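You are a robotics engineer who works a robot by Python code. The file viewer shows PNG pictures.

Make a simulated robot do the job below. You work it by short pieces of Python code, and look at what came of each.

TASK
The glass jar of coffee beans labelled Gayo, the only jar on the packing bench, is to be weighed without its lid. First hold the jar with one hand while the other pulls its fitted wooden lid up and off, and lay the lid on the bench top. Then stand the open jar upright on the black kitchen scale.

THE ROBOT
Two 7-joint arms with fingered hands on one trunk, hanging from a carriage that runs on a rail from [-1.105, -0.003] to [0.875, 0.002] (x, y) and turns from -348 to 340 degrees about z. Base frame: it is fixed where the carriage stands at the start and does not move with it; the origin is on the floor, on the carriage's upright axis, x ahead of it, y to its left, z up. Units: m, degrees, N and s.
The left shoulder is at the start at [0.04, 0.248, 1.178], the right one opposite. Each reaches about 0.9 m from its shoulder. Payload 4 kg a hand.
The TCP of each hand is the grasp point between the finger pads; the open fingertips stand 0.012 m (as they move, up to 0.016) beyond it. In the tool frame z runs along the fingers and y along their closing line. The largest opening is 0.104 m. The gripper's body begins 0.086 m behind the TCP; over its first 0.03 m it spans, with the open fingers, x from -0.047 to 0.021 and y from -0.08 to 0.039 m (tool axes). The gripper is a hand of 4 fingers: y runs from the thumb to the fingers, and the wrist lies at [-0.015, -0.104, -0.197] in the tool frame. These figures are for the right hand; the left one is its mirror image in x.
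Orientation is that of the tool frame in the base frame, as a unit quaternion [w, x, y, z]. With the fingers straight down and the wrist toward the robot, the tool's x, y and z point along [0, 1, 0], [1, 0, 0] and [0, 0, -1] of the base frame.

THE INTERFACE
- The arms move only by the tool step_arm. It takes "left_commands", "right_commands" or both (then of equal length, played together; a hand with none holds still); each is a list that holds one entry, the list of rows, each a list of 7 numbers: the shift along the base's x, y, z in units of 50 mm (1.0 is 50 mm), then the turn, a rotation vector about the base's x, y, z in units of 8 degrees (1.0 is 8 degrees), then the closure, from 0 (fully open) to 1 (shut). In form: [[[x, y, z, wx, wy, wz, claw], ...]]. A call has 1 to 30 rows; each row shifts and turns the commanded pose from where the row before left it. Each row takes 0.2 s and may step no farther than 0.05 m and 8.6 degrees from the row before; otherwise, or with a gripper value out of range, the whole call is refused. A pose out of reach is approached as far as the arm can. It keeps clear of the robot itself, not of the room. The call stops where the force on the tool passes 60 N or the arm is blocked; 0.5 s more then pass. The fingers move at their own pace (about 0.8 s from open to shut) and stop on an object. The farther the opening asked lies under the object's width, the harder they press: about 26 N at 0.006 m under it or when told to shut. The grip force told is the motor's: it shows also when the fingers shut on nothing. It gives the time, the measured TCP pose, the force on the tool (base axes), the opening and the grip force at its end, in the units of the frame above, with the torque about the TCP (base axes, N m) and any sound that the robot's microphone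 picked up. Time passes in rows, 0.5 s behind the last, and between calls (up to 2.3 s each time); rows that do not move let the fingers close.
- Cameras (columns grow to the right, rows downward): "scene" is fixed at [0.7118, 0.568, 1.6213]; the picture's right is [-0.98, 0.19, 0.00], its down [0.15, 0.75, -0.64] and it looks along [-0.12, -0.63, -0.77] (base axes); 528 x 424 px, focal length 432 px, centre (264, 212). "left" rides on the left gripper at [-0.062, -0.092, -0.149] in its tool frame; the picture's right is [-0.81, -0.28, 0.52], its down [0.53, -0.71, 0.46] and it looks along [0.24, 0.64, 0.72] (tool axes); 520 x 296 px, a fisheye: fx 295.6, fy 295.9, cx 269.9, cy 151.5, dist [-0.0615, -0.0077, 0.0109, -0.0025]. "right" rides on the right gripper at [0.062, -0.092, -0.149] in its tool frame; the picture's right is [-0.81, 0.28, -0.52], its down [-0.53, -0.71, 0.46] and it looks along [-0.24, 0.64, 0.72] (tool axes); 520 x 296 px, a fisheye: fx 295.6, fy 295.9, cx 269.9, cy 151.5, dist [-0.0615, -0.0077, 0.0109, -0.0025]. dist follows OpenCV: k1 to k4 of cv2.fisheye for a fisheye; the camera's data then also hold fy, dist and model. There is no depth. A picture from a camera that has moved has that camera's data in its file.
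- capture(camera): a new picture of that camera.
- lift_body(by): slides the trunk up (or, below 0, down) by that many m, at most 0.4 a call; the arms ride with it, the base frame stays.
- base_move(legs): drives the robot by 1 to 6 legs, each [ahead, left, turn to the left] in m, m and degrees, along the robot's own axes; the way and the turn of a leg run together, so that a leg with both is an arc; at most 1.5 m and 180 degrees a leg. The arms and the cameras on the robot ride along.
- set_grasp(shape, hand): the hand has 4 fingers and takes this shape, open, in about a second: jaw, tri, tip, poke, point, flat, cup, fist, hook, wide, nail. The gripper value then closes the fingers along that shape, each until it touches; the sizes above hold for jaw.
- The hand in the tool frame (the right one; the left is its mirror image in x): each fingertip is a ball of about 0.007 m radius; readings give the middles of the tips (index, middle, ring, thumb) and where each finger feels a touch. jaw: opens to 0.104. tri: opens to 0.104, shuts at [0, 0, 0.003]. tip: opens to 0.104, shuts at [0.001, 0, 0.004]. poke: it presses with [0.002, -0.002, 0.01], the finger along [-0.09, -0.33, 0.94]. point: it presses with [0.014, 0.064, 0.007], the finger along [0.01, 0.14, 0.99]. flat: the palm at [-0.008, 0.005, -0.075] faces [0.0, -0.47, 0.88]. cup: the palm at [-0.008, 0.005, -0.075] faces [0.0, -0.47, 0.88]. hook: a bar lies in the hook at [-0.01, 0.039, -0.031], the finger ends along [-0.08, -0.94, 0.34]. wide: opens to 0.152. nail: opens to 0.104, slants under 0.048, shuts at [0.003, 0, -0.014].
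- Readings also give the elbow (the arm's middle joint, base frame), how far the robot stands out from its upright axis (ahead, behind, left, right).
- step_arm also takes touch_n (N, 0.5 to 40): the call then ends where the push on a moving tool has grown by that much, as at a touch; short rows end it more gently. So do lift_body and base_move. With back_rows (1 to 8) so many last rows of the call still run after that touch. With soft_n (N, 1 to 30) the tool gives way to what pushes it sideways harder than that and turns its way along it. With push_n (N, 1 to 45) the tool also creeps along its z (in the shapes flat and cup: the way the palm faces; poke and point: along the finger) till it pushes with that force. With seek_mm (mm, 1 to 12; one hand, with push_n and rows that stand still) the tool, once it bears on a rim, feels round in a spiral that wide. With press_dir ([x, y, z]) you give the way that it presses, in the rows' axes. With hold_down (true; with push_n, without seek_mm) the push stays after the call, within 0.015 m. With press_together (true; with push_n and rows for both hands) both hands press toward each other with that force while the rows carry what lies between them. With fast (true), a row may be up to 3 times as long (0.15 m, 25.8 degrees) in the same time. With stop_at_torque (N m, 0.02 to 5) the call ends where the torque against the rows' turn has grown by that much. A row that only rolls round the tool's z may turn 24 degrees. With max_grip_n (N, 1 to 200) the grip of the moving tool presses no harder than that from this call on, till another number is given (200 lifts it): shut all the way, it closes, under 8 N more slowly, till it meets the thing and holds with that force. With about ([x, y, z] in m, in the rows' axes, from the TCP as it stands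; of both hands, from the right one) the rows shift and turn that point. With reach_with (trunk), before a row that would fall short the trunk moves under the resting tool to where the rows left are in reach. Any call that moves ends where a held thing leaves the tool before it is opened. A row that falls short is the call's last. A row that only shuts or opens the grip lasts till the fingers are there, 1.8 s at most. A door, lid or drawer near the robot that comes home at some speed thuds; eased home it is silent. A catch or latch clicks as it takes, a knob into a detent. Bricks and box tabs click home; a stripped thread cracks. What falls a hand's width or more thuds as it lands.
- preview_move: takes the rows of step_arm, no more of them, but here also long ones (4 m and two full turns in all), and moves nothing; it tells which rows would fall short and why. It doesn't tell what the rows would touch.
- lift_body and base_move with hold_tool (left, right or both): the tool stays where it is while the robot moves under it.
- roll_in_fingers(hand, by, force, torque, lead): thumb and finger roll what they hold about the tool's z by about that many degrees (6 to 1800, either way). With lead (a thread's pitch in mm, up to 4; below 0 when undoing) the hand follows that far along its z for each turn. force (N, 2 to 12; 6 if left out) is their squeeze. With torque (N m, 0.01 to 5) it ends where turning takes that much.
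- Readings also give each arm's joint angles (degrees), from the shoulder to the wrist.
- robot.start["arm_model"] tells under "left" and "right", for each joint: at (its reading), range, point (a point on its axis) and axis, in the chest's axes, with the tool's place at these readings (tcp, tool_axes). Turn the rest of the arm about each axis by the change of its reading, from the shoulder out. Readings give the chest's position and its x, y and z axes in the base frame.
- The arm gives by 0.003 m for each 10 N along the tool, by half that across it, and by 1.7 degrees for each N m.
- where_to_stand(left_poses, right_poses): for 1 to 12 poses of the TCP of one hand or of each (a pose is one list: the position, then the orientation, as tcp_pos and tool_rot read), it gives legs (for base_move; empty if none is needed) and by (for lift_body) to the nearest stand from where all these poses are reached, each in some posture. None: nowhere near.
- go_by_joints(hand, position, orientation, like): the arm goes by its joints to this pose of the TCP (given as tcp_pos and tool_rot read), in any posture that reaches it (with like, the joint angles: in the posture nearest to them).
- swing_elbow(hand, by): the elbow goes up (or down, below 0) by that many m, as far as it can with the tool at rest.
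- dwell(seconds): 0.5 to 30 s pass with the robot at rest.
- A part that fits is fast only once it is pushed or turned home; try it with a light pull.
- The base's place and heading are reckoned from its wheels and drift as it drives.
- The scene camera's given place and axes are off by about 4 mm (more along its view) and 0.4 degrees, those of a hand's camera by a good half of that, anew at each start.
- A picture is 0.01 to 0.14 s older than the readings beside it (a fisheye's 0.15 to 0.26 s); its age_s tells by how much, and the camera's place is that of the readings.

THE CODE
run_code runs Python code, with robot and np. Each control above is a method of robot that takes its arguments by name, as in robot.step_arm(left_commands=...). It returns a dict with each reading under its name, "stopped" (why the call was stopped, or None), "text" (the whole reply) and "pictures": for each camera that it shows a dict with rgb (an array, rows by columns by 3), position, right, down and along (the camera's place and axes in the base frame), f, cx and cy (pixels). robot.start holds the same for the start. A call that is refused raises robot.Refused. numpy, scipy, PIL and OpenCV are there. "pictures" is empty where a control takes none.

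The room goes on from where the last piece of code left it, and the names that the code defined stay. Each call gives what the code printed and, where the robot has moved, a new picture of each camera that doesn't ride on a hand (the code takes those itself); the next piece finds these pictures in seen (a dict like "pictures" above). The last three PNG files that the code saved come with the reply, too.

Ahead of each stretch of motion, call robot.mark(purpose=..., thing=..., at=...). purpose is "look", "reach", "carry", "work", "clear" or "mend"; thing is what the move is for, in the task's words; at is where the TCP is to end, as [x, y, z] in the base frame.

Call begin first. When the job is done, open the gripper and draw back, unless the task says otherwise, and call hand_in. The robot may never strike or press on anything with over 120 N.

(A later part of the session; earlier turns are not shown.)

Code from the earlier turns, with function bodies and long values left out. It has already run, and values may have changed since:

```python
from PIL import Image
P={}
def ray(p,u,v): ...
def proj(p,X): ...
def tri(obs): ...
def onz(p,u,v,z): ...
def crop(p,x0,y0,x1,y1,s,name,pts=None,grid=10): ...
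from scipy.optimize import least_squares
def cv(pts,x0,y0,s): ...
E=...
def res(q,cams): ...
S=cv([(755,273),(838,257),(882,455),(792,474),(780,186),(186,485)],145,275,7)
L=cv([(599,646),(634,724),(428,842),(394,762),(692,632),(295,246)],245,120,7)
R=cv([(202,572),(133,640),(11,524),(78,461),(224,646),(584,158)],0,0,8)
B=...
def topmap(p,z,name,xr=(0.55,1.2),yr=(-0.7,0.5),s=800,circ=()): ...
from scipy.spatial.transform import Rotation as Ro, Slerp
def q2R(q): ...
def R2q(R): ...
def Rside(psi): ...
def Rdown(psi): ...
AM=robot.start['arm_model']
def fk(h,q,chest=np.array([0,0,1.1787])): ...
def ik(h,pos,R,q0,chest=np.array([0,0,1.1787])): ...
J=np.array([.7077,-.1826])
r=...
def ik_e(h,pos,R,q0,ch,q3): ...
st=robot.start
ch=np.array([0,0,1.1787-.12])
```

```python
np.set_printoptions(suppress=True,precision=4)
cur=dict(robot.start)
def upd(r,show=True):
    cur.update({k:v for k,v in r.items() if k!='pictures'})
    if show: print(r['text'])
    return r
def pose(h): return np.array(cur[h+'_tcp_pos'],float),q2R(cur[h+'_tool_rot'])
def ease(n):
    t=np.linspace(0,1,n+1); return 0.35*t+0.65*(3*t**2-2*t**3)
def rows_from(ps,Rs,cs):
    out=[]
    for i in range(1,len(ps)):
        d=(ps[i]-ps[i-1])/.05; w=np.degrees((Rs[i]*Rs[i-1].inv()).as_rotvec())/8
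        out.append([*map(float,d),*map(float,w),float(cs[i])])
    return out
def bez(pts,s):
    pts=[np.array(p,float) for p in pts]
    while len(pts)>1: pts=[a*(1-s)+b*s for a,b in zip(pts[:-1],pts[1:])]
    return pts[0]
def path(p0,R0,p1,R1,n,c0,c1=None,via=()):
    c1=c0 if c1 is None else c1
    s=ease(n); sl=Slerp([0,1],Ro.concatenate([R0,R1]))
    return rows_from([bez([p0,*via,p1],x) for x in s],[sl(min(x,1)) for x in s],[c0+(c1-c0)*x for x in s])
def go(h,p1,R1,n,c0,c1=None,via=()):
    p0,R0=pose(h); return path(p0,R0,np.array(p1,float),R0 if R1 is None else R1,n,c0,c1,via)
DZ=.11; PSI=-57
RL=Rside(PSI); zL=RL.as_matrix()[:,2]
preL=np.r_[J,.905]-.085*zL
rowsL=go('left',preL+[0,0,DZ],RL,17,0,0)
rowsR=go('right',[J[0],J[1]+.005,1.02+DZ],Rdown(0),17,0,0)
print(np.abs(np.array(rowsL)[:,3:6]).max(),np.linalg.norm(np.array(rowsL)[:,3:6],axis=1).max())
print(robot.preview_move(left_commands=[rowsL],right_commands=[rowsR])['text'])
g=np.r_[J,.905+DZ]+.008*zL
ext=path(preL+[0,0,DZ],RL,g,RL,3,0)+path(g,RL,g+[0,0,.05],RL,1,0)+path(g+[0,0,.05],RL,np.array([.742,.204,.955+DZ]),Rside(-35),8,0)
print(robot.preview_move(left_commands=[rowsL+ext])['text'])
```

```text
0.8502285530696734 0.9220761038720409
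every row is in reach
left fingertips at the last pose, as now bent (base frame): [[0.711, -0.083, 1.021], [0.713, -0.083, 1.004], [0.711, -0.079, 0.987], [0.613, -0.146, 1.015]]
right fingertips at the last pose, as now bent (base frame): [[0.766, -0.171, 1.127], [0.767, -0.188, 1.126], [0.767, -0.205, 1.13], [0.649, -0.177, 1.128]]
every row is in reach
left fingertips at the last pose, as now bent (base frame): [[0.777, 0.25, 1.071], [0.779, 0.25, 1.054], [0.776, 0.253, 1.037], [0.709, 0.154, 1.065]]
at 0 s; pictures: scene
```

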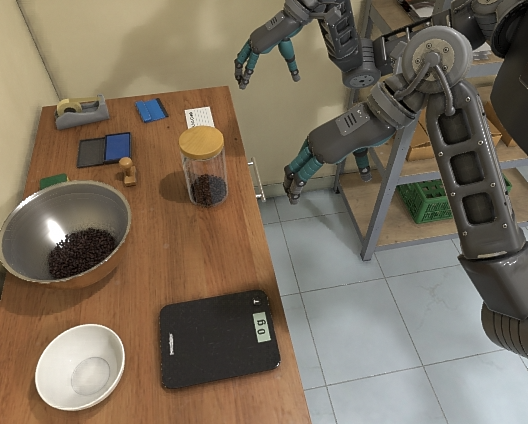

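```python
robot.mark(purpose='reach',thing='the glass jar of coffee beans and its wooden lid',at=[float(x) for x in np.r_[J,.905]])
upd(robot.set_grasp(shape='wide',hand='left'),False)
upd(robot.set_grasp(shape='wide',hand='right'),False)
print(cur['left_fingertips'],cur['right_fingertips'])
rowsL=go('left',preL+[0,0,DZ],RL,17,0,0.1)
rowsR=go('right',[J[0],J[1]+.005,1.02+DZ],Rdown(0),17,0,0.15)
r=upd(robot.step_arm(left_commands=[rowsL],right_commands=[rowsR]))
def snap(cams=('left','right')):
    for c in cams:
        p=robot.capture(camera=c)['pictures'][c]; Q[c]=p
        im=Image.fromarray(p['rgb']); im=im.resize((im.width*2,im.height*2),Image.LANCZOS); im.save(c+'.png')
Q={}
snap()
Q1=dict(Q)
```

```text
[[-0.0063, 0.0831, -0.0133], [0.0108, 0.083, -0.0136], [0.0284, 0.0837, -0.0175], [-0.0005, -0.0837, -0.0151]] [[0.0057, 0.0815, -0.0132], [-0.0112, 0.0817, -0.0119], [-0.0278, 0.0795, -0.0141], [0.0009, -0.0823, -0.014]]
clock: 5.8
left_tcp_pos: [0.6634, -0.1108, 1.0153]
left_tool_rot: [0.62, 0.339, 0.622, -0.337]
left_ft_force: [0.0, -0.6, 1.1]
left_ft_torque: [-0.01, 0.0, 0.01]
left_grip_width: 0.137
left_finger_force: 0.1
left_shape: wide
left_fingertips: [[-0.0056, 0.0749, -0.0076], [0.0104, 0.075, -0.0073], [0.0264, 0.0768, -0.0108], [-0.0012, -0.0757, -0.0078]]
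left_joint angles: [28.0, -1.0, -39.8, 88.9, -32.4, -30.6, 136.0]
left_elbow: [0.2131, 0.223, 0.9021]
right_tcp_pos: [0.7093, -0.178, 1.1305]
right_tool_rot: [0.0, 0.707, 0.707, 0.0]
right_ft_force: [-0.8, 0.1, 0.7]
right_ft_torque: [0.02, 0.02, 0.0]
right_grip_width: 0.1295
right_finger_force: 0.1
right_shape: wide
right_fingertips: [[0.0067, 0.072, -0.0053], [-0.0113, 0.0725, -0.0038], [-0.027, 0.0728, -0.0082], [-0.0002, -0.0721, -0.0059]]
right_joint angles: [73.5, 14.9, -30.9, 71.1, 29.1, -97.5, 22.9]
right_elbow: [0.3516, -0.3154, 1.1162]
left joints allow a turn about the tool's z of: [20.0, -130.0]
right joints allow a turn about the tool's z of: [80.0, -70.0]
trunk travel left (down, up): [-0.3, 0.463]
robot x, y, heading: [-0.0005, 0.0021, -0.2]
stands out: [0.795, 0.094, 0.316, 0.393]
chest position: [-0.0009, 0.0002, 1.1788]
chest axes: [[1.0, 0.0, 0.0], [0.0, 1.0, 0.0001], [0.0, -0.0001, 1.0]]
at 6 s; pictures: scene, left.png, right.png
```

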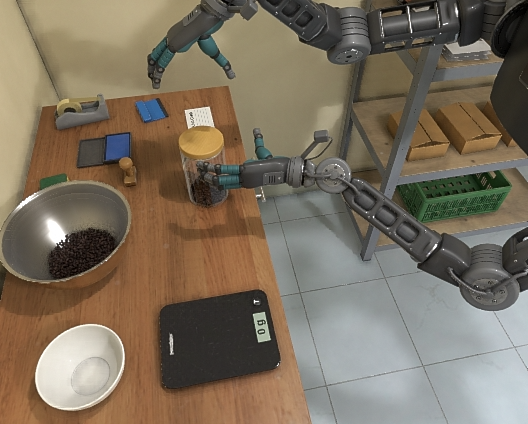

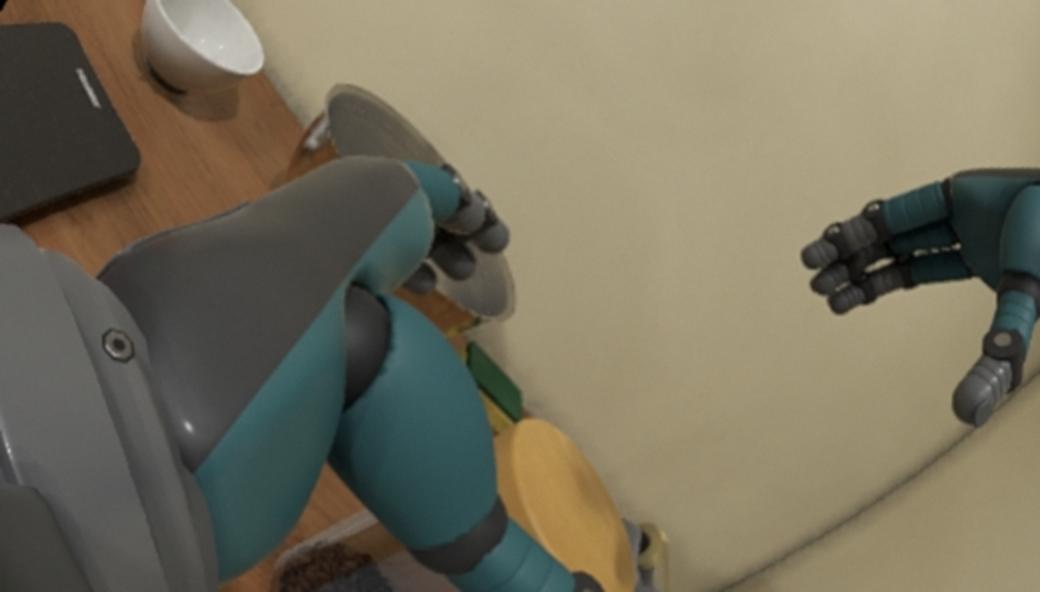

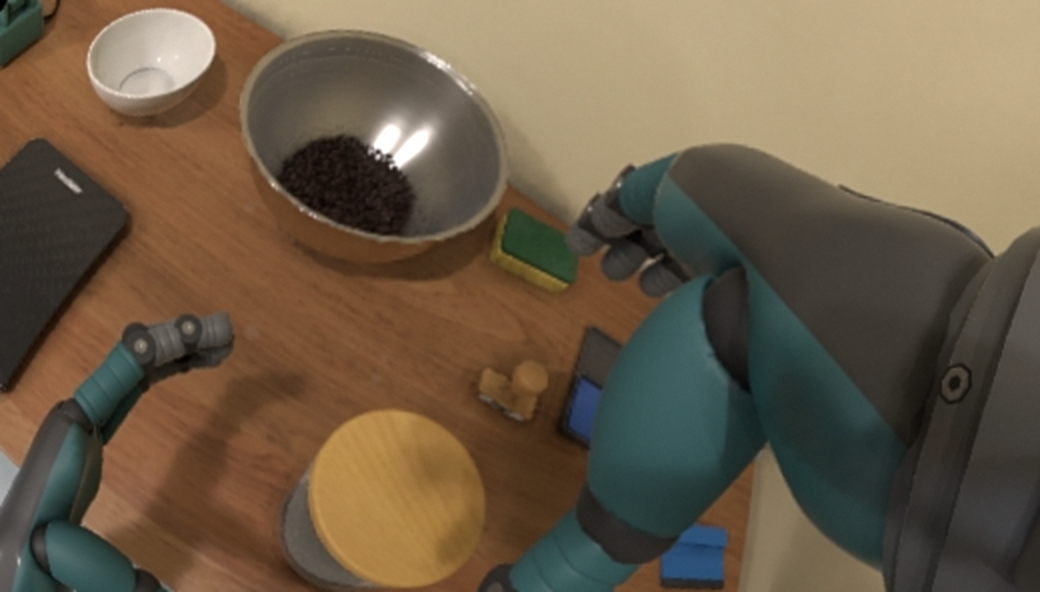

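```python
def circ(x,y,z,r,n=48):
    a=np.linspace(0,2*np.pi,n,endpoint=False); return np.stack([x+r*np.cos(a),y+r*np.sin(a),np.full(n,z)],1)
M=np.r_[circ(*J,.9865,.0487),circ(*J,.9735,.0487),circ(*J,.807,.047)]
crop(Q['right'],130,195,255,296,8,'a.png',pts=M)
crop(Q['left'],230,195,340,296,8,'b.png',pts=M)
```

```text
at 6 s; pictures: a.png, b.png
```

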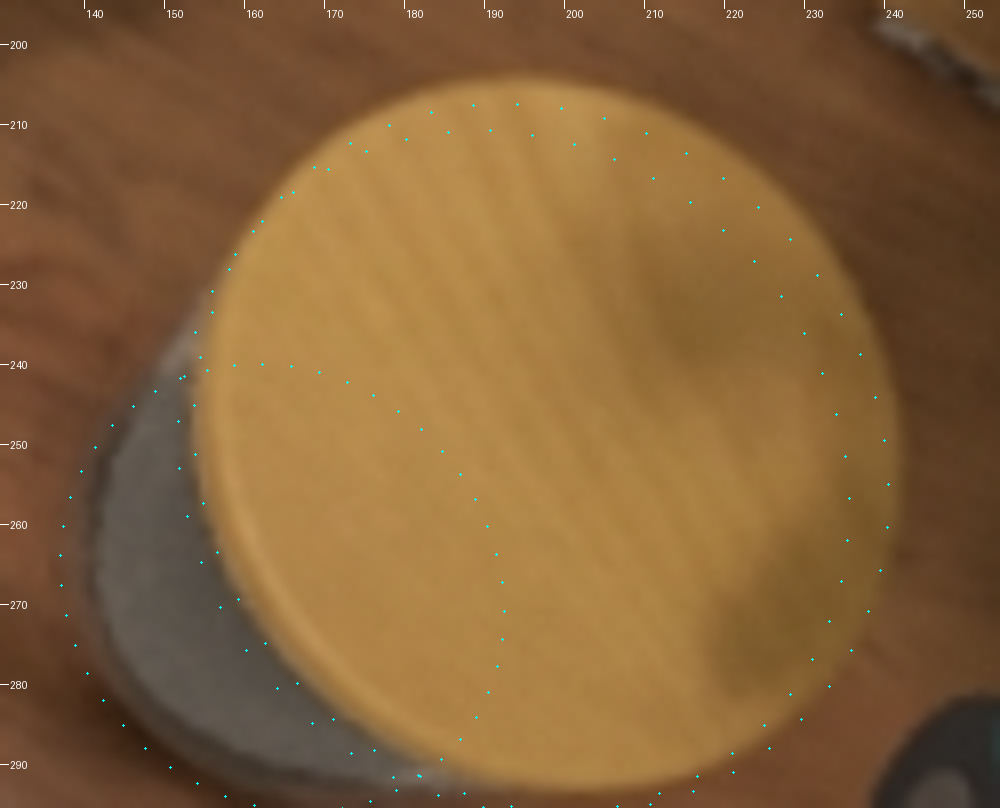

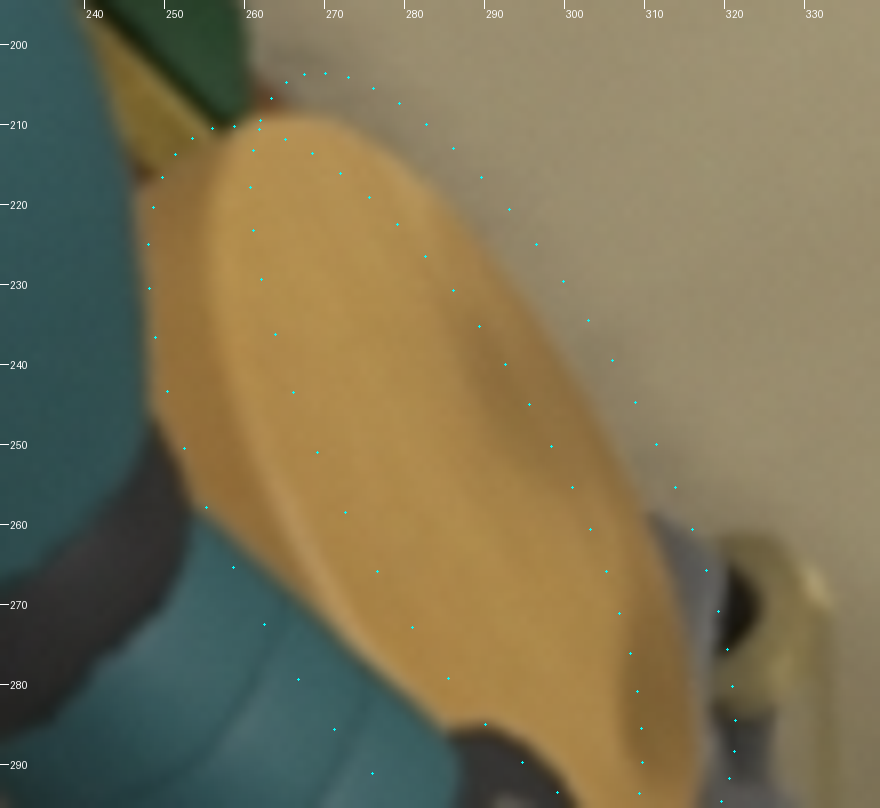

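```python
cur1=dict(cur)
r=upd(robot.lift_body(by=-DZ))
snap(); Q2=dict(Q); cur2=dict(cur)
```

```text
clock: 7.8
left_tcp_pos: [0.662, -0.1118, 0.9054]
left_tool_rot: [0.62, 0.339, 0.622, -0.337]
left_ft_force: [0.4, -0.1, 0.4]
left_ft_torque: [0.0, -0.04, 0.01]
left_grip_width: 0.137
left_finger_force: 0.1
left_shape: wide
left_fingertips: [[-0.0056, 0.0749, -0.0076], [0.0104, 0.075, -0.0073], [0.0264, 0.0768, -0.0108], [-0.0012, -0.0757, -0.0078]]
left_joint angles: [28.3, -0.7, -40.2, 89.0, -32.4, -30.9, 136.4]
left_elbow: [0.2158, 0.2233, 0.7951]
right_tcp_pos: [0.7085, -0.1781, 1.0224]
right_tool_rot: [0.0, 0.707, 0.707, 0.0]
right_ft_force: [0.3, 0.0, 0.1]
right_ft_torque: [0.01, -0.01, 0.0]
right_grip_width: 0.1295
right_finger_force: 0.2
right_shape: wide
right_fingertips: [[0.0067, 0.072, -0.0053], [-0.0113, 0.0725, -0.0038], [-0.027, 0.0728, -0.0082], [-0.0002, -0.0721, -0.0059]]
right_joint angles: [73.7, 15.1, -31.3, 71.1, 29.6, -97.5, 23.2]
right_elbow: [0.3528, -0.3171, 1.002]
trunk travel left (down, up): [-0.19, 0.573]
robot x, y, heading: [-0.0005, 0.0021, -0.2]
stands out: [0.795, 0.094, 0.316, 0.395]
chest position: [-0.0002, 0.0006, 1.0689]
chest axes: [[1.0, 0.0, 0.0003], [0.0, 1.0, -0.0001], [-0.0003, 0.0001, 1.0]]
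at 8 s; pictures: scene, left.png, right.png
```

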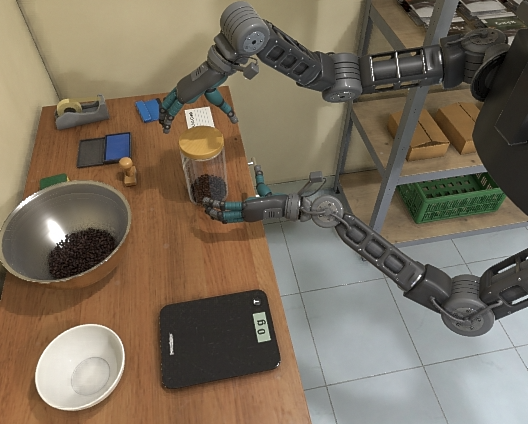

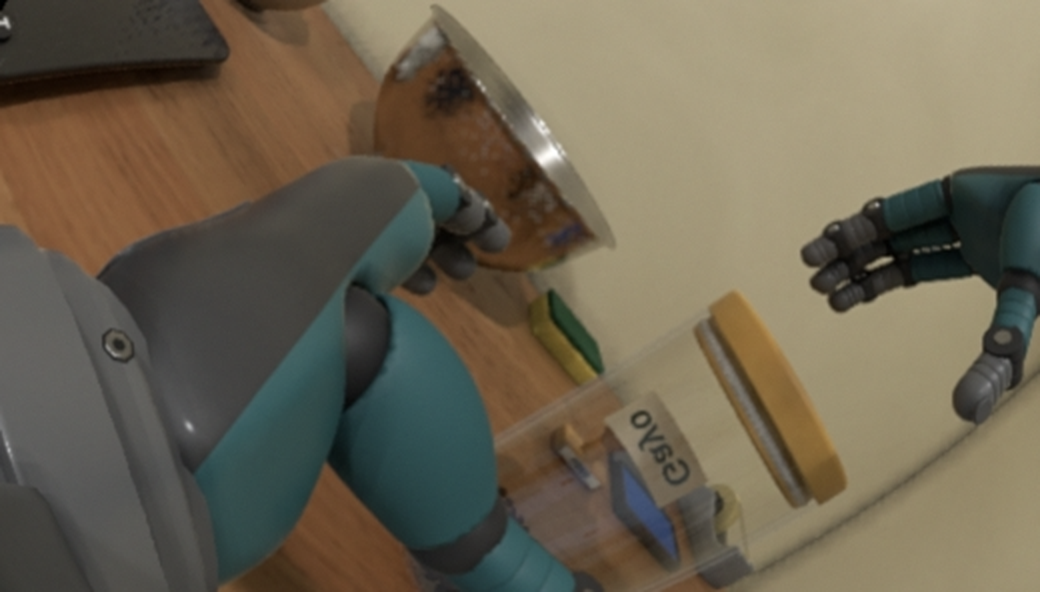

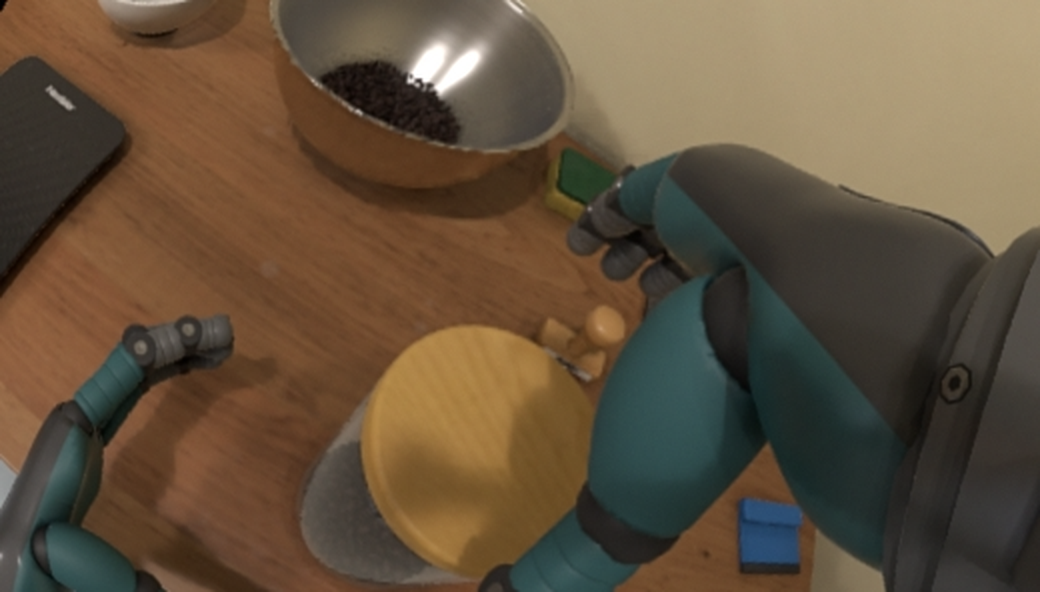

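```python
def tips(h,c=None):
    c=c or cur; return np.array(c[h+'_tcp_pos'])+q2R(c[h+'_tool_rot']).apply(np.array(c[h+'_fingertips']))
T=np.r_[tips('left'),tips('right')]
crop(Q['left'],330,100,520,270,6,'a.png',pts=np.r_[M,T])
crop(Q['right'],140,90,360,296,5,'b.png',pts=np.r_[M,T])
crop(Q['left'],190,70,400,296,5,'c.png',pts=np.r_[M,T])
```

```text
at 8 s; pictures: a.png, b.png, c.png
```

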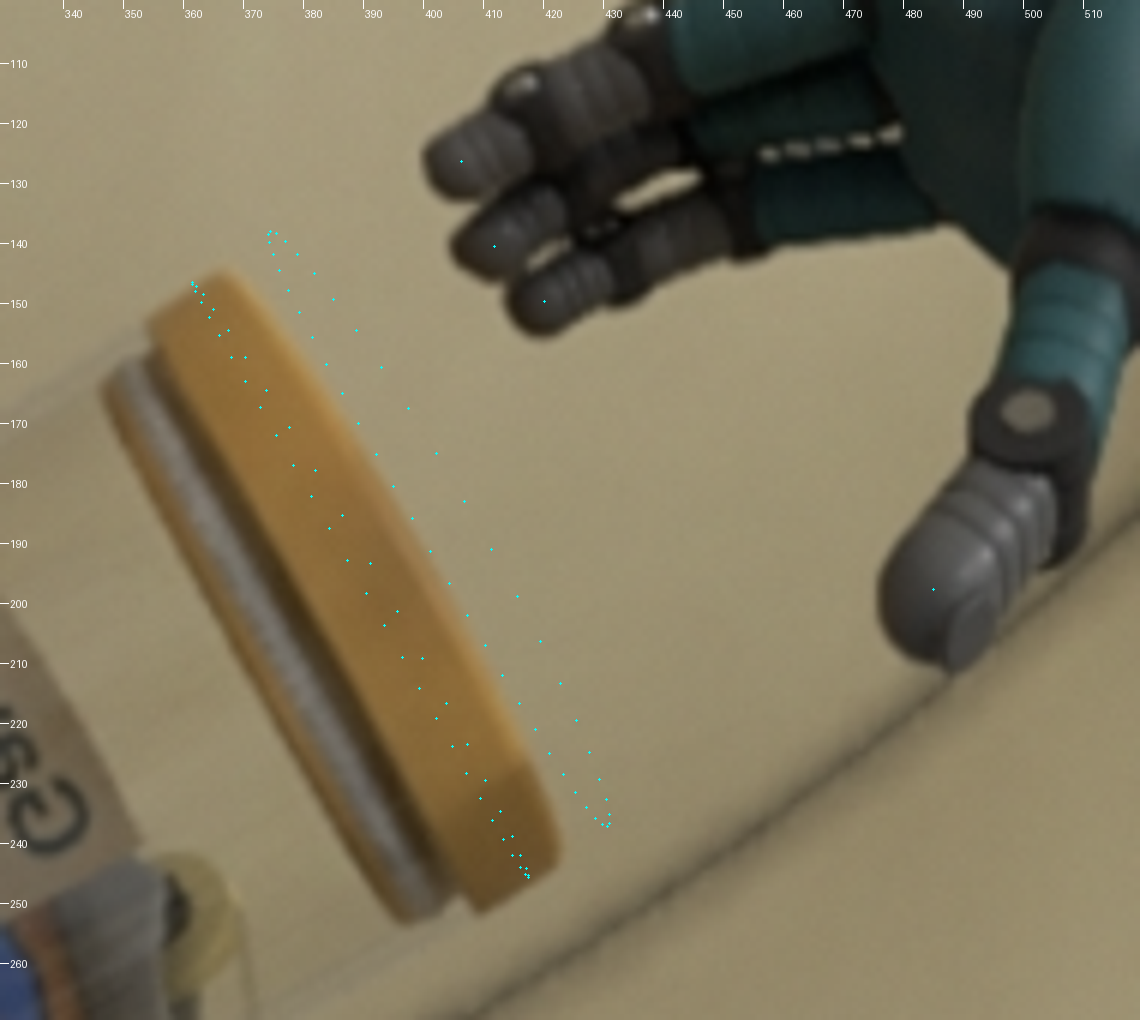

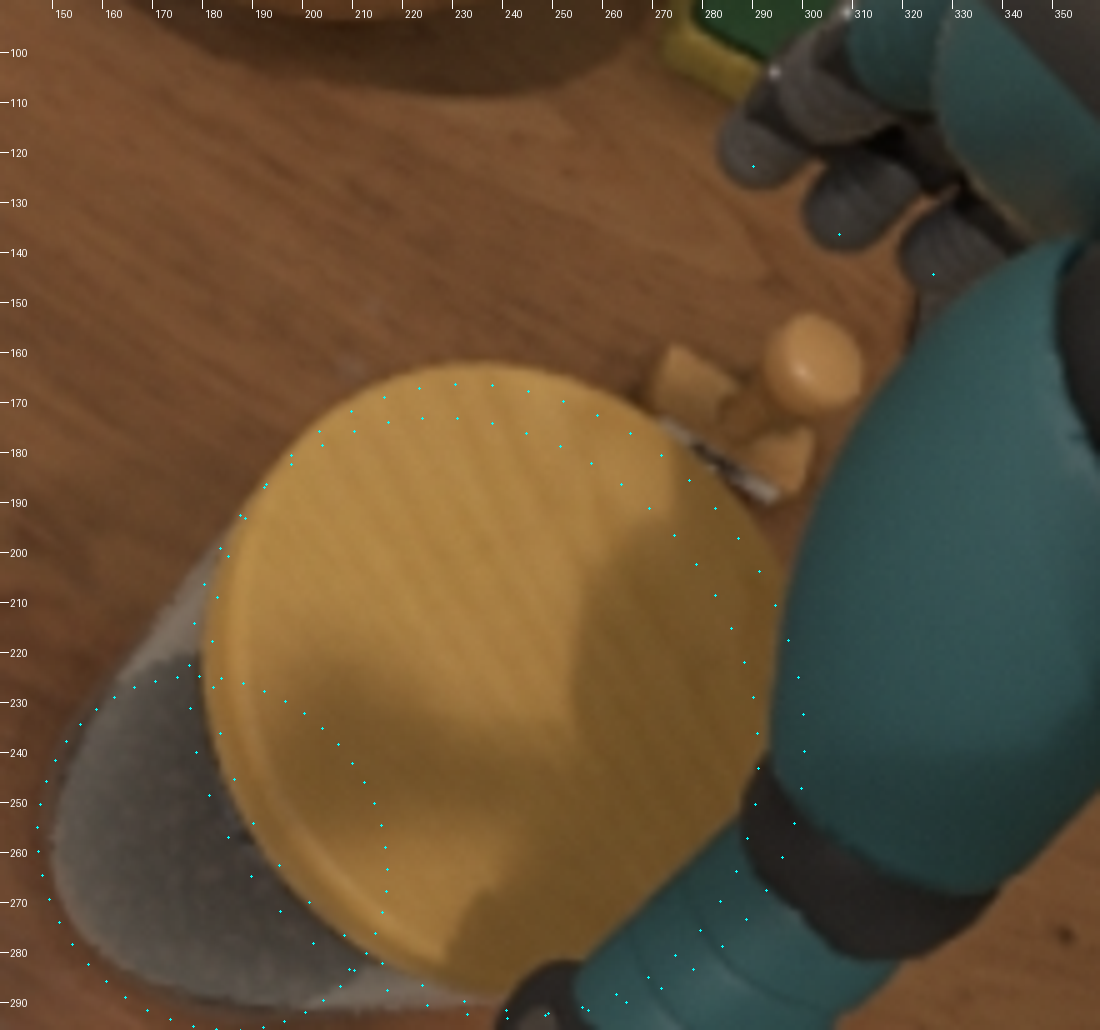

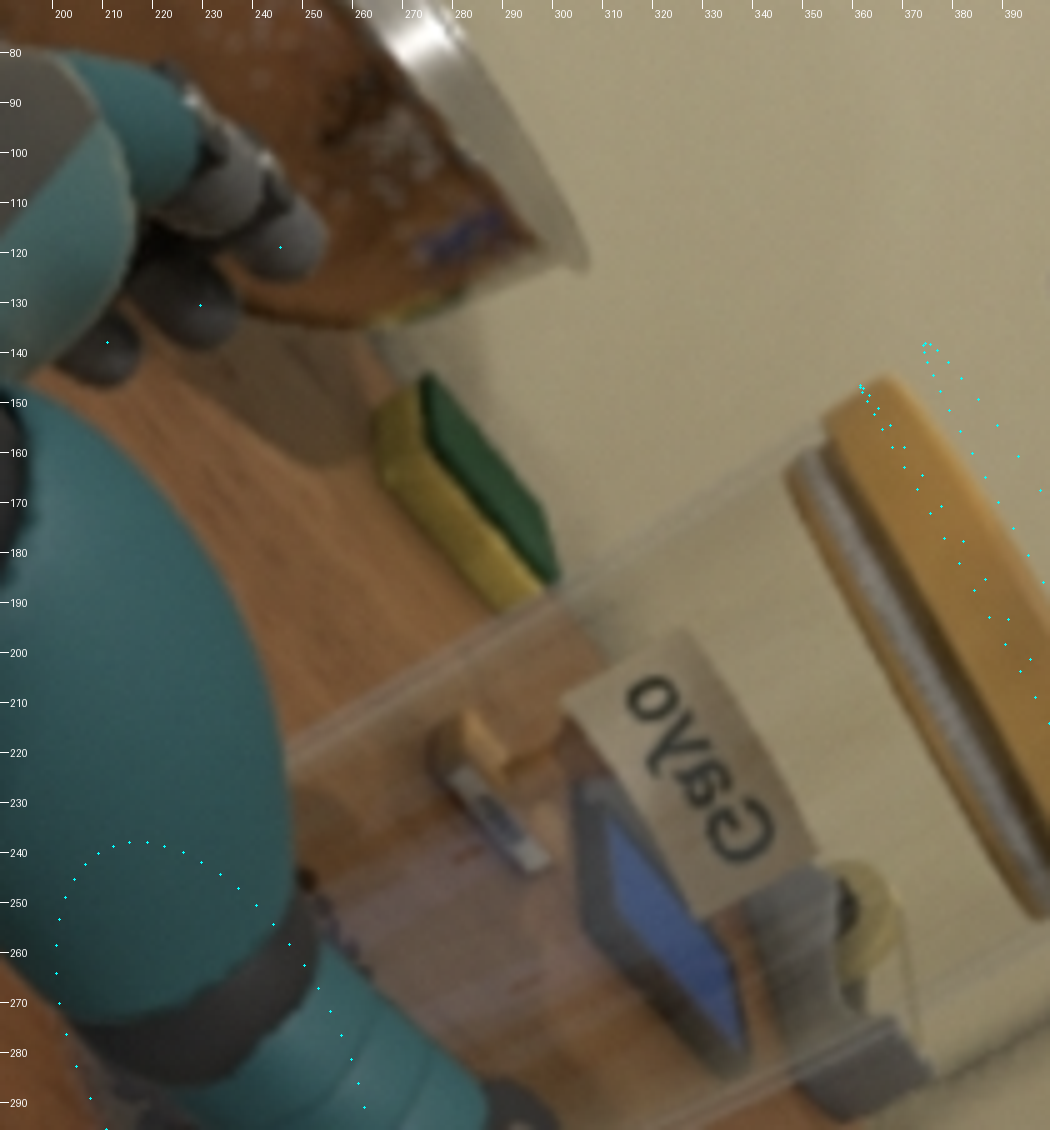

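```python
E1=cv([(222,290),(280,175),(390,98),(520,73),(650,98),(780,190),(865,320),(903,460),(885,590),(820,700),(720,770),(600,792)],130,195,8)
E2=cv([(245,520),(310,425),(400,375),(480,362),(580,380),(670,428),(740,495),(780,555),(226,640),(250,760),(310,870),(400,950)],140,90,5)
cb=cv([(147,318),(478,914)],330,100,6); ct=cv([(228,266),(566,862)],330,100,6); cp=cv([(99,388),(403,926)],330,100,6)
def tang(p,uv,q):
    o,d=ray(p,*uv); dh=d[:2]/np.linalg.norm(d[:2]); v=q[:2]-o[:2]
    t=v@dh; return abs(v[0]*dh[1]-v[1]*dh[0]), o[2]+d[2]/np.linalg.norm(d[:2])*t
def pert(p,e):
    q=dict(p); Rm=np.stack([p['right'],p['down'],p['along']],1)
    q['position']=p['position']+Rm@e[:3]; R2=Rm@Ro.from_rotvec(e[3:]).as_matrix()
    q['right'],q['down'],q['along']=R2.T; return q
tipR=cv([(756,152),(843,212),(938,262)],140,90,5)
tipLR=cv([(460,162),(490,243),(543,299),(937,598)],330,100,6)
tipLL=cv([(285,240),(198,306),(102,347)],190,70,5)
def F(x):
    q=x[:4]; eL=x[4:10]; eR=x[10:16]; eS=x[16:22]; out=[]
    def edge(p,pts,w=.0008): 
        for u,v in pts: out.append((np.hypot(*(onz(p,u,v,q[2]-.001)[:2]-q[:2]))-q[3])/w)
    edge(pert(P['scene'],eS),E['scene'],.002);edge(pert(P['left'],eL),E['left'],.002);edge(pert(P['right'],eR),E['right'],.0015)
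    edge(pert(Q1['right'],eR),E1);edge(pert(Q2['right'],eR),E2)
    pl=pert(Q2['left'],eL)
    for uv in cb+ct: out.append((tang(pl,uv,q)[0]-q[3])/.0006)
    for uv in ct: out.append((tang(pl,uv,q)[1]-q[2])/.0006)
    out+=list((proj(pl,tips('right',cur2))-tipLR).ravel()/1.2)
    out+=list((proj(pl,tips('left',cur2)[:3])-tipLL).ravel()/1.5)
    out+=list((proj(pert(Q2['right'],eR),tips('right',cur2)[:3])-tipR).ravel()/1.5)
    for i in range(6):
        X=x[22+3*i:25+3*i]
        for p,e,o in ((P['scene'],eS,S),(P['left'],eL,L),(P['right'],eR,R)): out+=list((proj(pert(p,e),X)[0]-o[i])/.8)
    sg=np.r_[[.0025]*3,[np.radians(.25)]*3]
    return np.r_[out,eL/sg,eR/sg,eS/sg/1.7]
X0=np.concatenate([tri([(P['scene'],*s),(P['left'],*l),(P['right'],*r)])[0] for s,l,r in zip(S,L,R)])
s=least_squares(F,np.r_[*J,.98,.049,np.zeros(18),X0],x_scale=.001)
x=s.x; print(x[:4],x[4:10],x[10:16],x[16:22],x[22:].reshape(6,3),np.sqrt(np.mean(s.fun**2)),sep='\n')
eL,eR,eS=x[4:10],x[10:16],x[16:22]
pl=pert(Q2['left'],eL)
for n,c in (('top',ct),('bot',cb),('plug',cp)): print(n,[np.round(tang(pl,uv,x[:4]),4) for uv in c])
for c,e in (('scene',eS),('left',eL),('right',eR)):
    ss=least_squares(lambda q:[np.hypot(*(onz(pert(P[c],e),u,v,q[0])[:2]-x[:2]))-.047 for u,v in B[c]],[.8]);print(c,ss.x)
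```

```text
[ 0.7142 -0.1873  0.9799  0.0503]
[ 0.0002 -0.0005  0.0008  0.0001  0.0004 -0.0005]
[-0.0019  0.0039  0.0038  0.0031  0.0096 -0.0007]
[-0.0016  0.0018 -0.0005 -0.003  -0.005   0.0018]
[[0.6645 0.1715 0.8152]
 [0.6402 0.1713 0.8154]
 [0.6395 0.2328 0.8152]
 [0.6646 0.2335 0.8149]
 [0.653  0.1473 0.8182]
 [0.83   0.204  0.8153]]
0.5967690581967247
top [array([0.0499, 0.9796]), array([0.0505, 0.9797])]
bot [array([0.05  , 0.9657]), array([0.0501, 0.9654])]
plug [array([0.0453, 0.9546]), array([0.0458, 0.9552])]
scene [0.7991]
left [0.7997]
right [0.7983]
at 8 s; pictures: none, as the robot has not moved
```

```python
J=np.array([.714,-.187]); gL=np.r_[J,.900]+.005*zL
robot.mark(purpose='reach',thing='the glass jar of coffee beans',at=[float(v) for v in gL])
rows=go('left',gL,RL,8,.1,.16)
rows+=[[0,0,0,0,0,0,c] for c in (.24,.30,.36,.45,1.0)]
r=upd(robot.step_arm(left_commands=[rows]))
snap(); Q3=dict(Q); cur3=dict(cur)
```

```text
clock: 11.9
left_tcp_pos: [0.7154, -0.192, 0.8989]
left_tool_rot: [0.622, 0.336, 0.619, -0.341]
left_ft_force: [-2.3, -0.7, -0.3]
left_mean force: [-0.25, 0.86, 0.13]
left_ft_torque: [-0.01, 0.02, -0.01]
left_grip_width: 0.0963
left_finger_force: 5.0
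left_shape: wide
left_fingertips: [[-0.0061, 0.0579, 0.0033], [0.0115, 0.0584, 0.0039], [0.0261, 0.0538, 0.0003], [0.0, -0.0597, 0.0012]]
left_touch: [[-0.0064, 0.0471, -0.0136], -, -, [-0.0007, -0.0487, -0.0205]]
left_joint angles: [48.5, -6.7, -56.6, 61.8, -44.5, -32.6, 169.0]
left_elbow: [0.2903, 0.1854, 0.8719]
right_tcp_pos: [0.7075, -0.1783, 1.0192]
right_tool_rot: [0.0, 0.707, 0.707, 0.0]
right_ft_force: [0.6, 0.2, 0.3]
right_mean force: [0.2, -0.15, 0.12]
right_ft_torque: [-0.01, 0.01, 0.03]
right_grip_width: 0.1295
right_finger_force: 0.0
right_shape: wide
right_fingertips: [[0.0067, 0.072, -0.0053], [-0.0113, 0.0725, -0.0038], [-0.027, 0.0728, -0.0082], [-0.0002, -0.0721, -0.0059]]
right_joint angles: [73.6, 15.1, -31.3, 71.2, 29.5, -97.4, 23.2]
right_elbow: [0.3533, -0.3151, 1.0003]
left joints allow a turn about the tool's z of: [10.0, -140.0]
trunk travel left (down, up): [-0.19, 0.573]
robot x, y, heading: [-0.0005, 0.0021, -0.2]
stands out: [0.795, 0.094, 0.311, 0.395]
chest position: [-0.0003, 0.0012, 1.0678]
chest axes: [[1.0, -0.0001, -0.0002], [0.0001, 1.0, 0.0], [0.0002, 0.0, 1.0]]
at 12 s; pictures: scene, left.png, right.png
```

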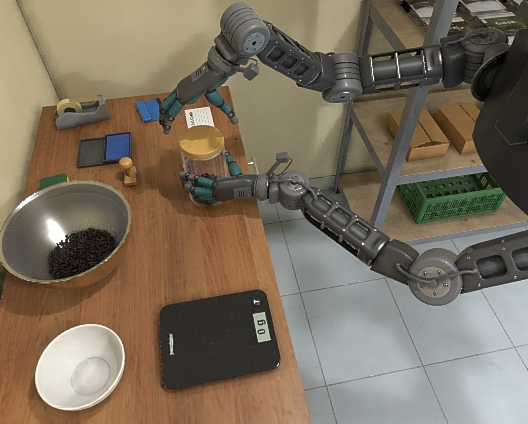

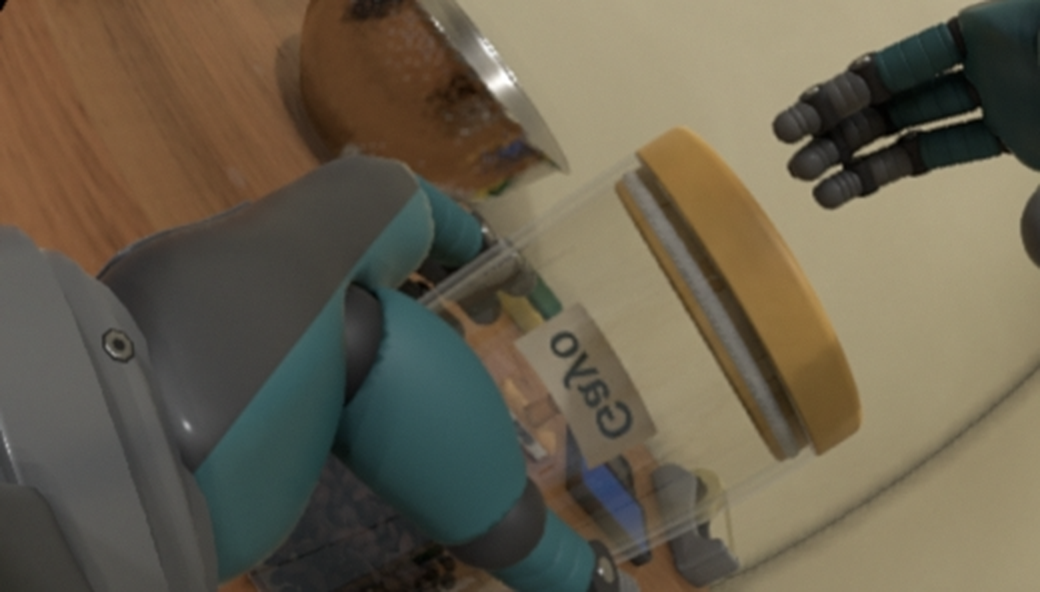

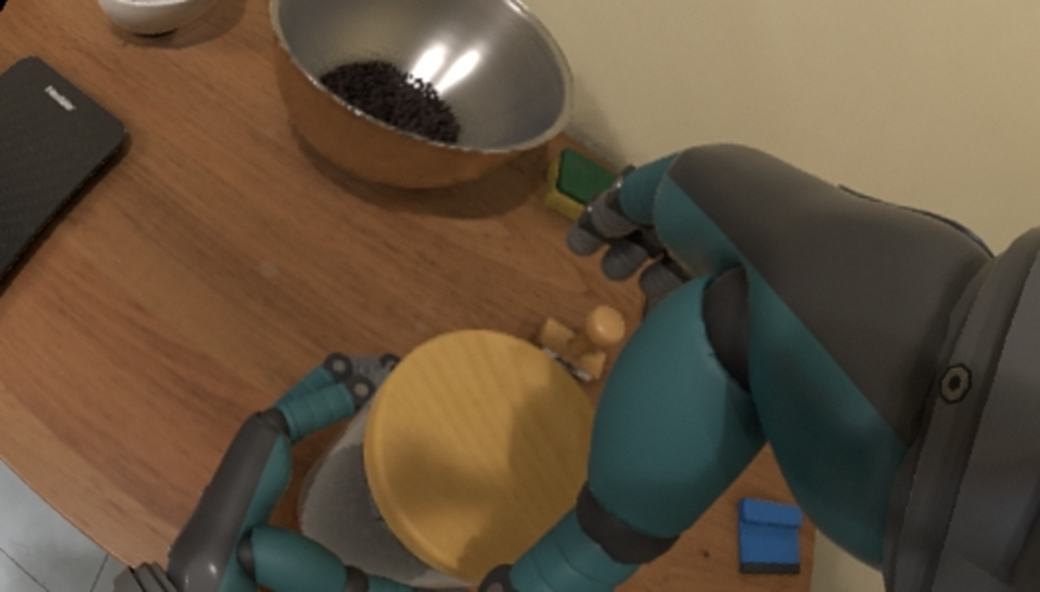

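```python
r=robot.capture(camera='left'); print(r['text']); print([k for k in r])
M=np.r_[circ(*J,.980,.050),circ(*J,.9655,.050),circ(*J,.80,.049)]
T=np.r_[tips('left'),tips('right')]
crop(pert(r['pictures']['left'],eL),290,40,470,250,5,'a.png',pts=np.r_[M,T])
crop(pert(Q['right'],eR),80,140,320,296,5,'b.png',pts=np.r_[M,T])
crop(pert(seen['scene'],eS),160,110,280,220,8,'c.png',pts=np.r_[M,T])
```

```text
taken
['stopped', 'text', 'taken', 'pictures']
at 12 s; pictures: a.png, b.png, c.png
```

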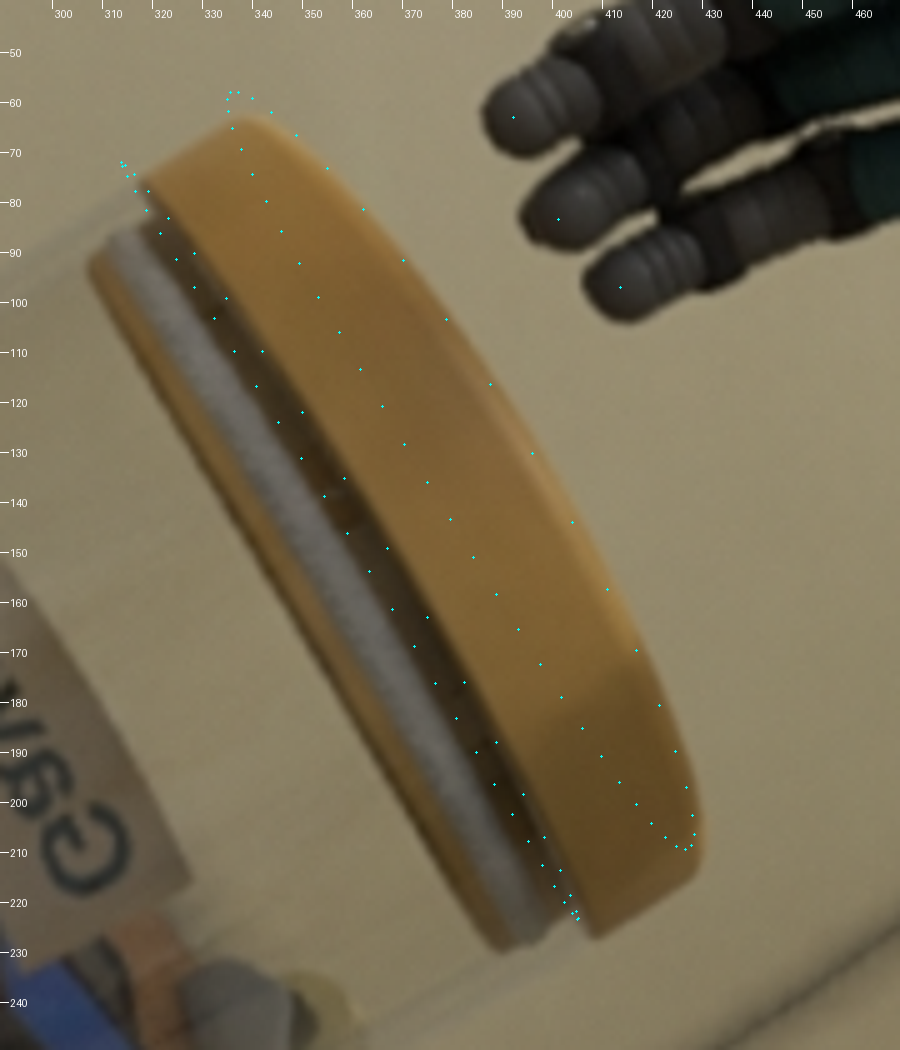

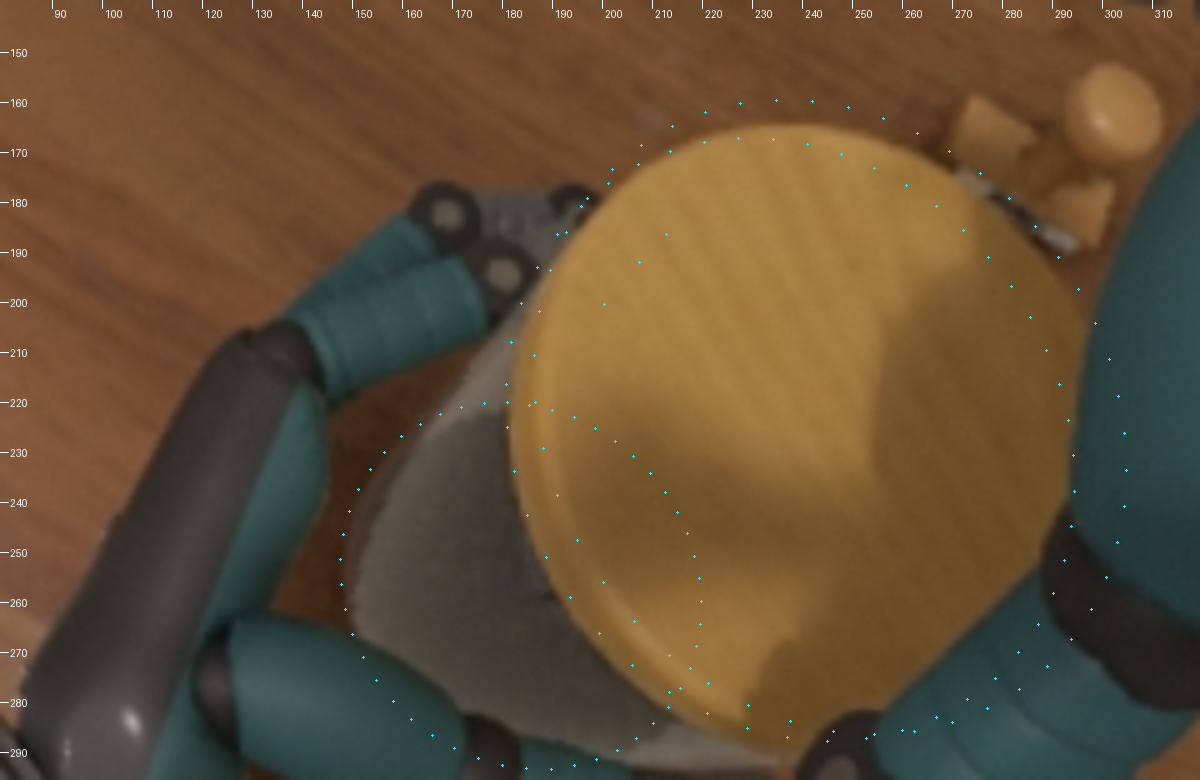

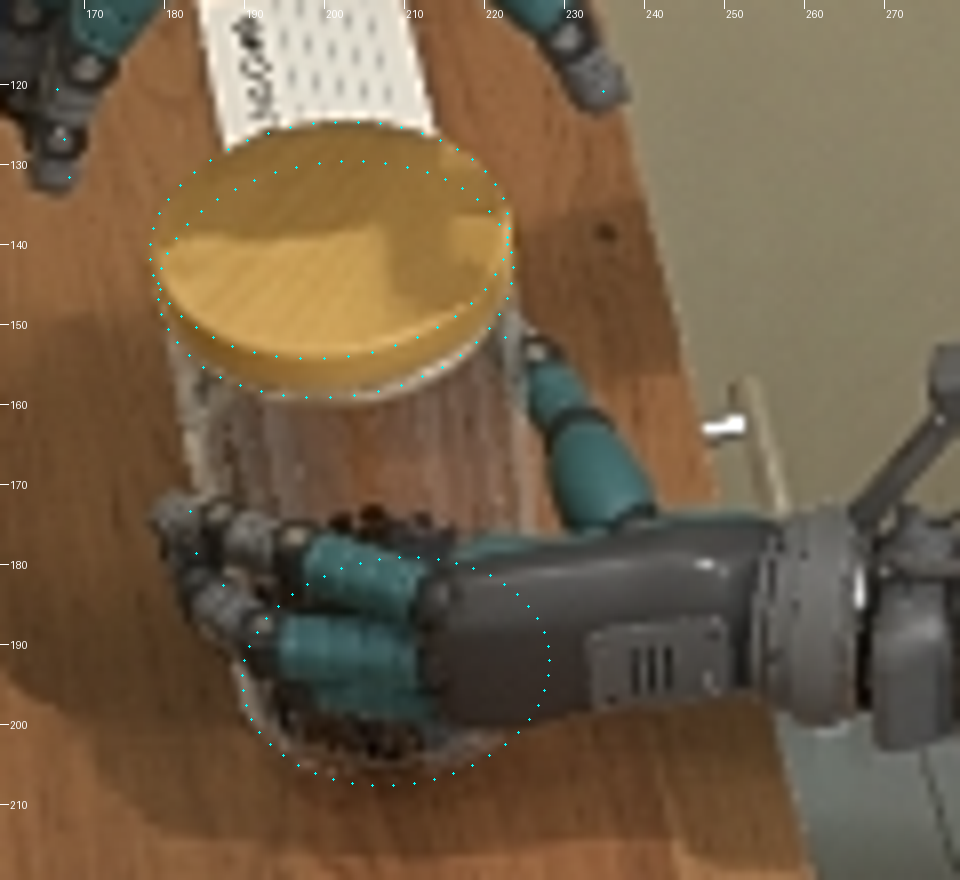

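```python
pl=pert(r['pictures']['left'],eL); pr=pert(Q['right'],eR)
cb3=cv([(140,180),(597,940)],290,40,5); ct3=cv([(236,110),(708,872)],290,40,5)
E3=cv([(560,265),(620,185),(700,140),(790,123),(890,140),(980,190),(1050,255),(1085,315),(530,380),(545,500),(600,615),(690,705)],80,140,5)
def F3(q):
    return np.r_[[(tang(pl,uv,q)[0]-q[2])/.0005 for uv in cb3+ct3],[(np.hypot(*(onz(pr,u,v,.979)[:2]-q[:2]))-q[2])/.001 for u,v in E3]]
s=least_squares(F3,[*J,.05],x_scale=.001); print(s.x,s.fun.round(1),[tang(pl,uv,s.x)[1].round(4) for uv in cb3+ct3])
J2=s.x[:2]
pL,RLm=pose('left'); print('jar in left tool',RLm.inv().apply(np.r_[J2,.9]-pL))
gR=np.array([J2[0],J2[1]+.0055,.9765])
robot.mark(purpose='reach',thing='the fitted wooden lid',at=[float(v) for v in gR])
p0,_=pose('right')
rows=go('right',gR,Rdown(0),6,.15,.2,via=[[gR[0],gR[1],p0[2]-.015]])
r=upd(robot.step_arm(right_commands=[rows]))
snap(); Q4=dict(Q); cur4=dict(cur)
```

```text
[ 0.7111 -0.1888  0.0502] [-1.4 -1.   0.1 -0.2  0.2  0.  -0.5 -0.3  0.2  0.4  1.1  0.3  0.6  0.7
  0.9  1. ] [np.float64(0.9661), np.float64(0.9662), np.float64(0.9792), np.float64(0.9803)]
jar in left tool [-0.0011 -0.0019 -0.005 ]
clock: 13.6
left_tcp_pos: [0.7151, -0.1912, 0.8986]
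left_tool_rot: [0.623, 0.335, 0.62, -0.34]
left_ft_force: [-1.6, 1.1, -0.7]
left_ft_torque: [0.03, 0.02, 0.05]
left_grip_width: 0.0961
left_finger_force: 17.2
left_shape: wide
left_fingertips: [[-0.006, 0.0591, 0.0031], [0.0111, 0.0534, 0.005], [0.0271, 0.0546, 0.0012], [-0.0003, -0.0583, 0.0023]]
left_touch: [[-0.0064, 0.0444, -0.022], [0.0114, 0.0489, 0.0039], [0.0268, 0.0474, 0.0003], [-0.0007, -0.0479, -0.0196]]
left_joint angles: [48.5, -6.7, -56.5, 61.8, -44.6, -32.7, 169.0]
left_elbow: [0.2903, 0.1854, 0.8719]
right_tcp_pos: [0.712, -0.1816, 0.9767]
right_tool_rot: [0.0, 0.707, 0.707, 0.0]
right_ft_force: [-0.2, 1.0, -0.1]
right_ft_torque: [0.02, 0.02, 0.0]
right_grip_width: 0.1198
right_finger_force: 0.0
right_shape: wide
right_fingertips: [[0.0059, 0.0657, -0.0025], [-0.0115, 0.0685, -0.0007], [-0.0273, 0.0682, -0.0052], [-0.0003, -0.0675, -0.0018]]
right_joint angles: [68.7, 16.4, -31.5, 73.2, 28.7, -94.1, 23.5]
right_elbow: [0.3426, -0.3233, 0.9752]
right joints allow a turn about the tool's z of: [80.0, -80.0]
trunk travel left (down, up): [-0.19, 0.573]
robot x, y, heading: [-0.0005, 0.0021, -0.2]
stands out: [0.795, 0.094, 0.311, 0.402]
chest position: [-0.0002, 0.0012, 1.0678]
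chest axes: [[1.0, 0.0001, -0.0002], [-0.0001, 1.0, 0.0001], [0.0002, -0.0001, 1.0]]
at 14 s; pictures: scene, left.png, right.png
```

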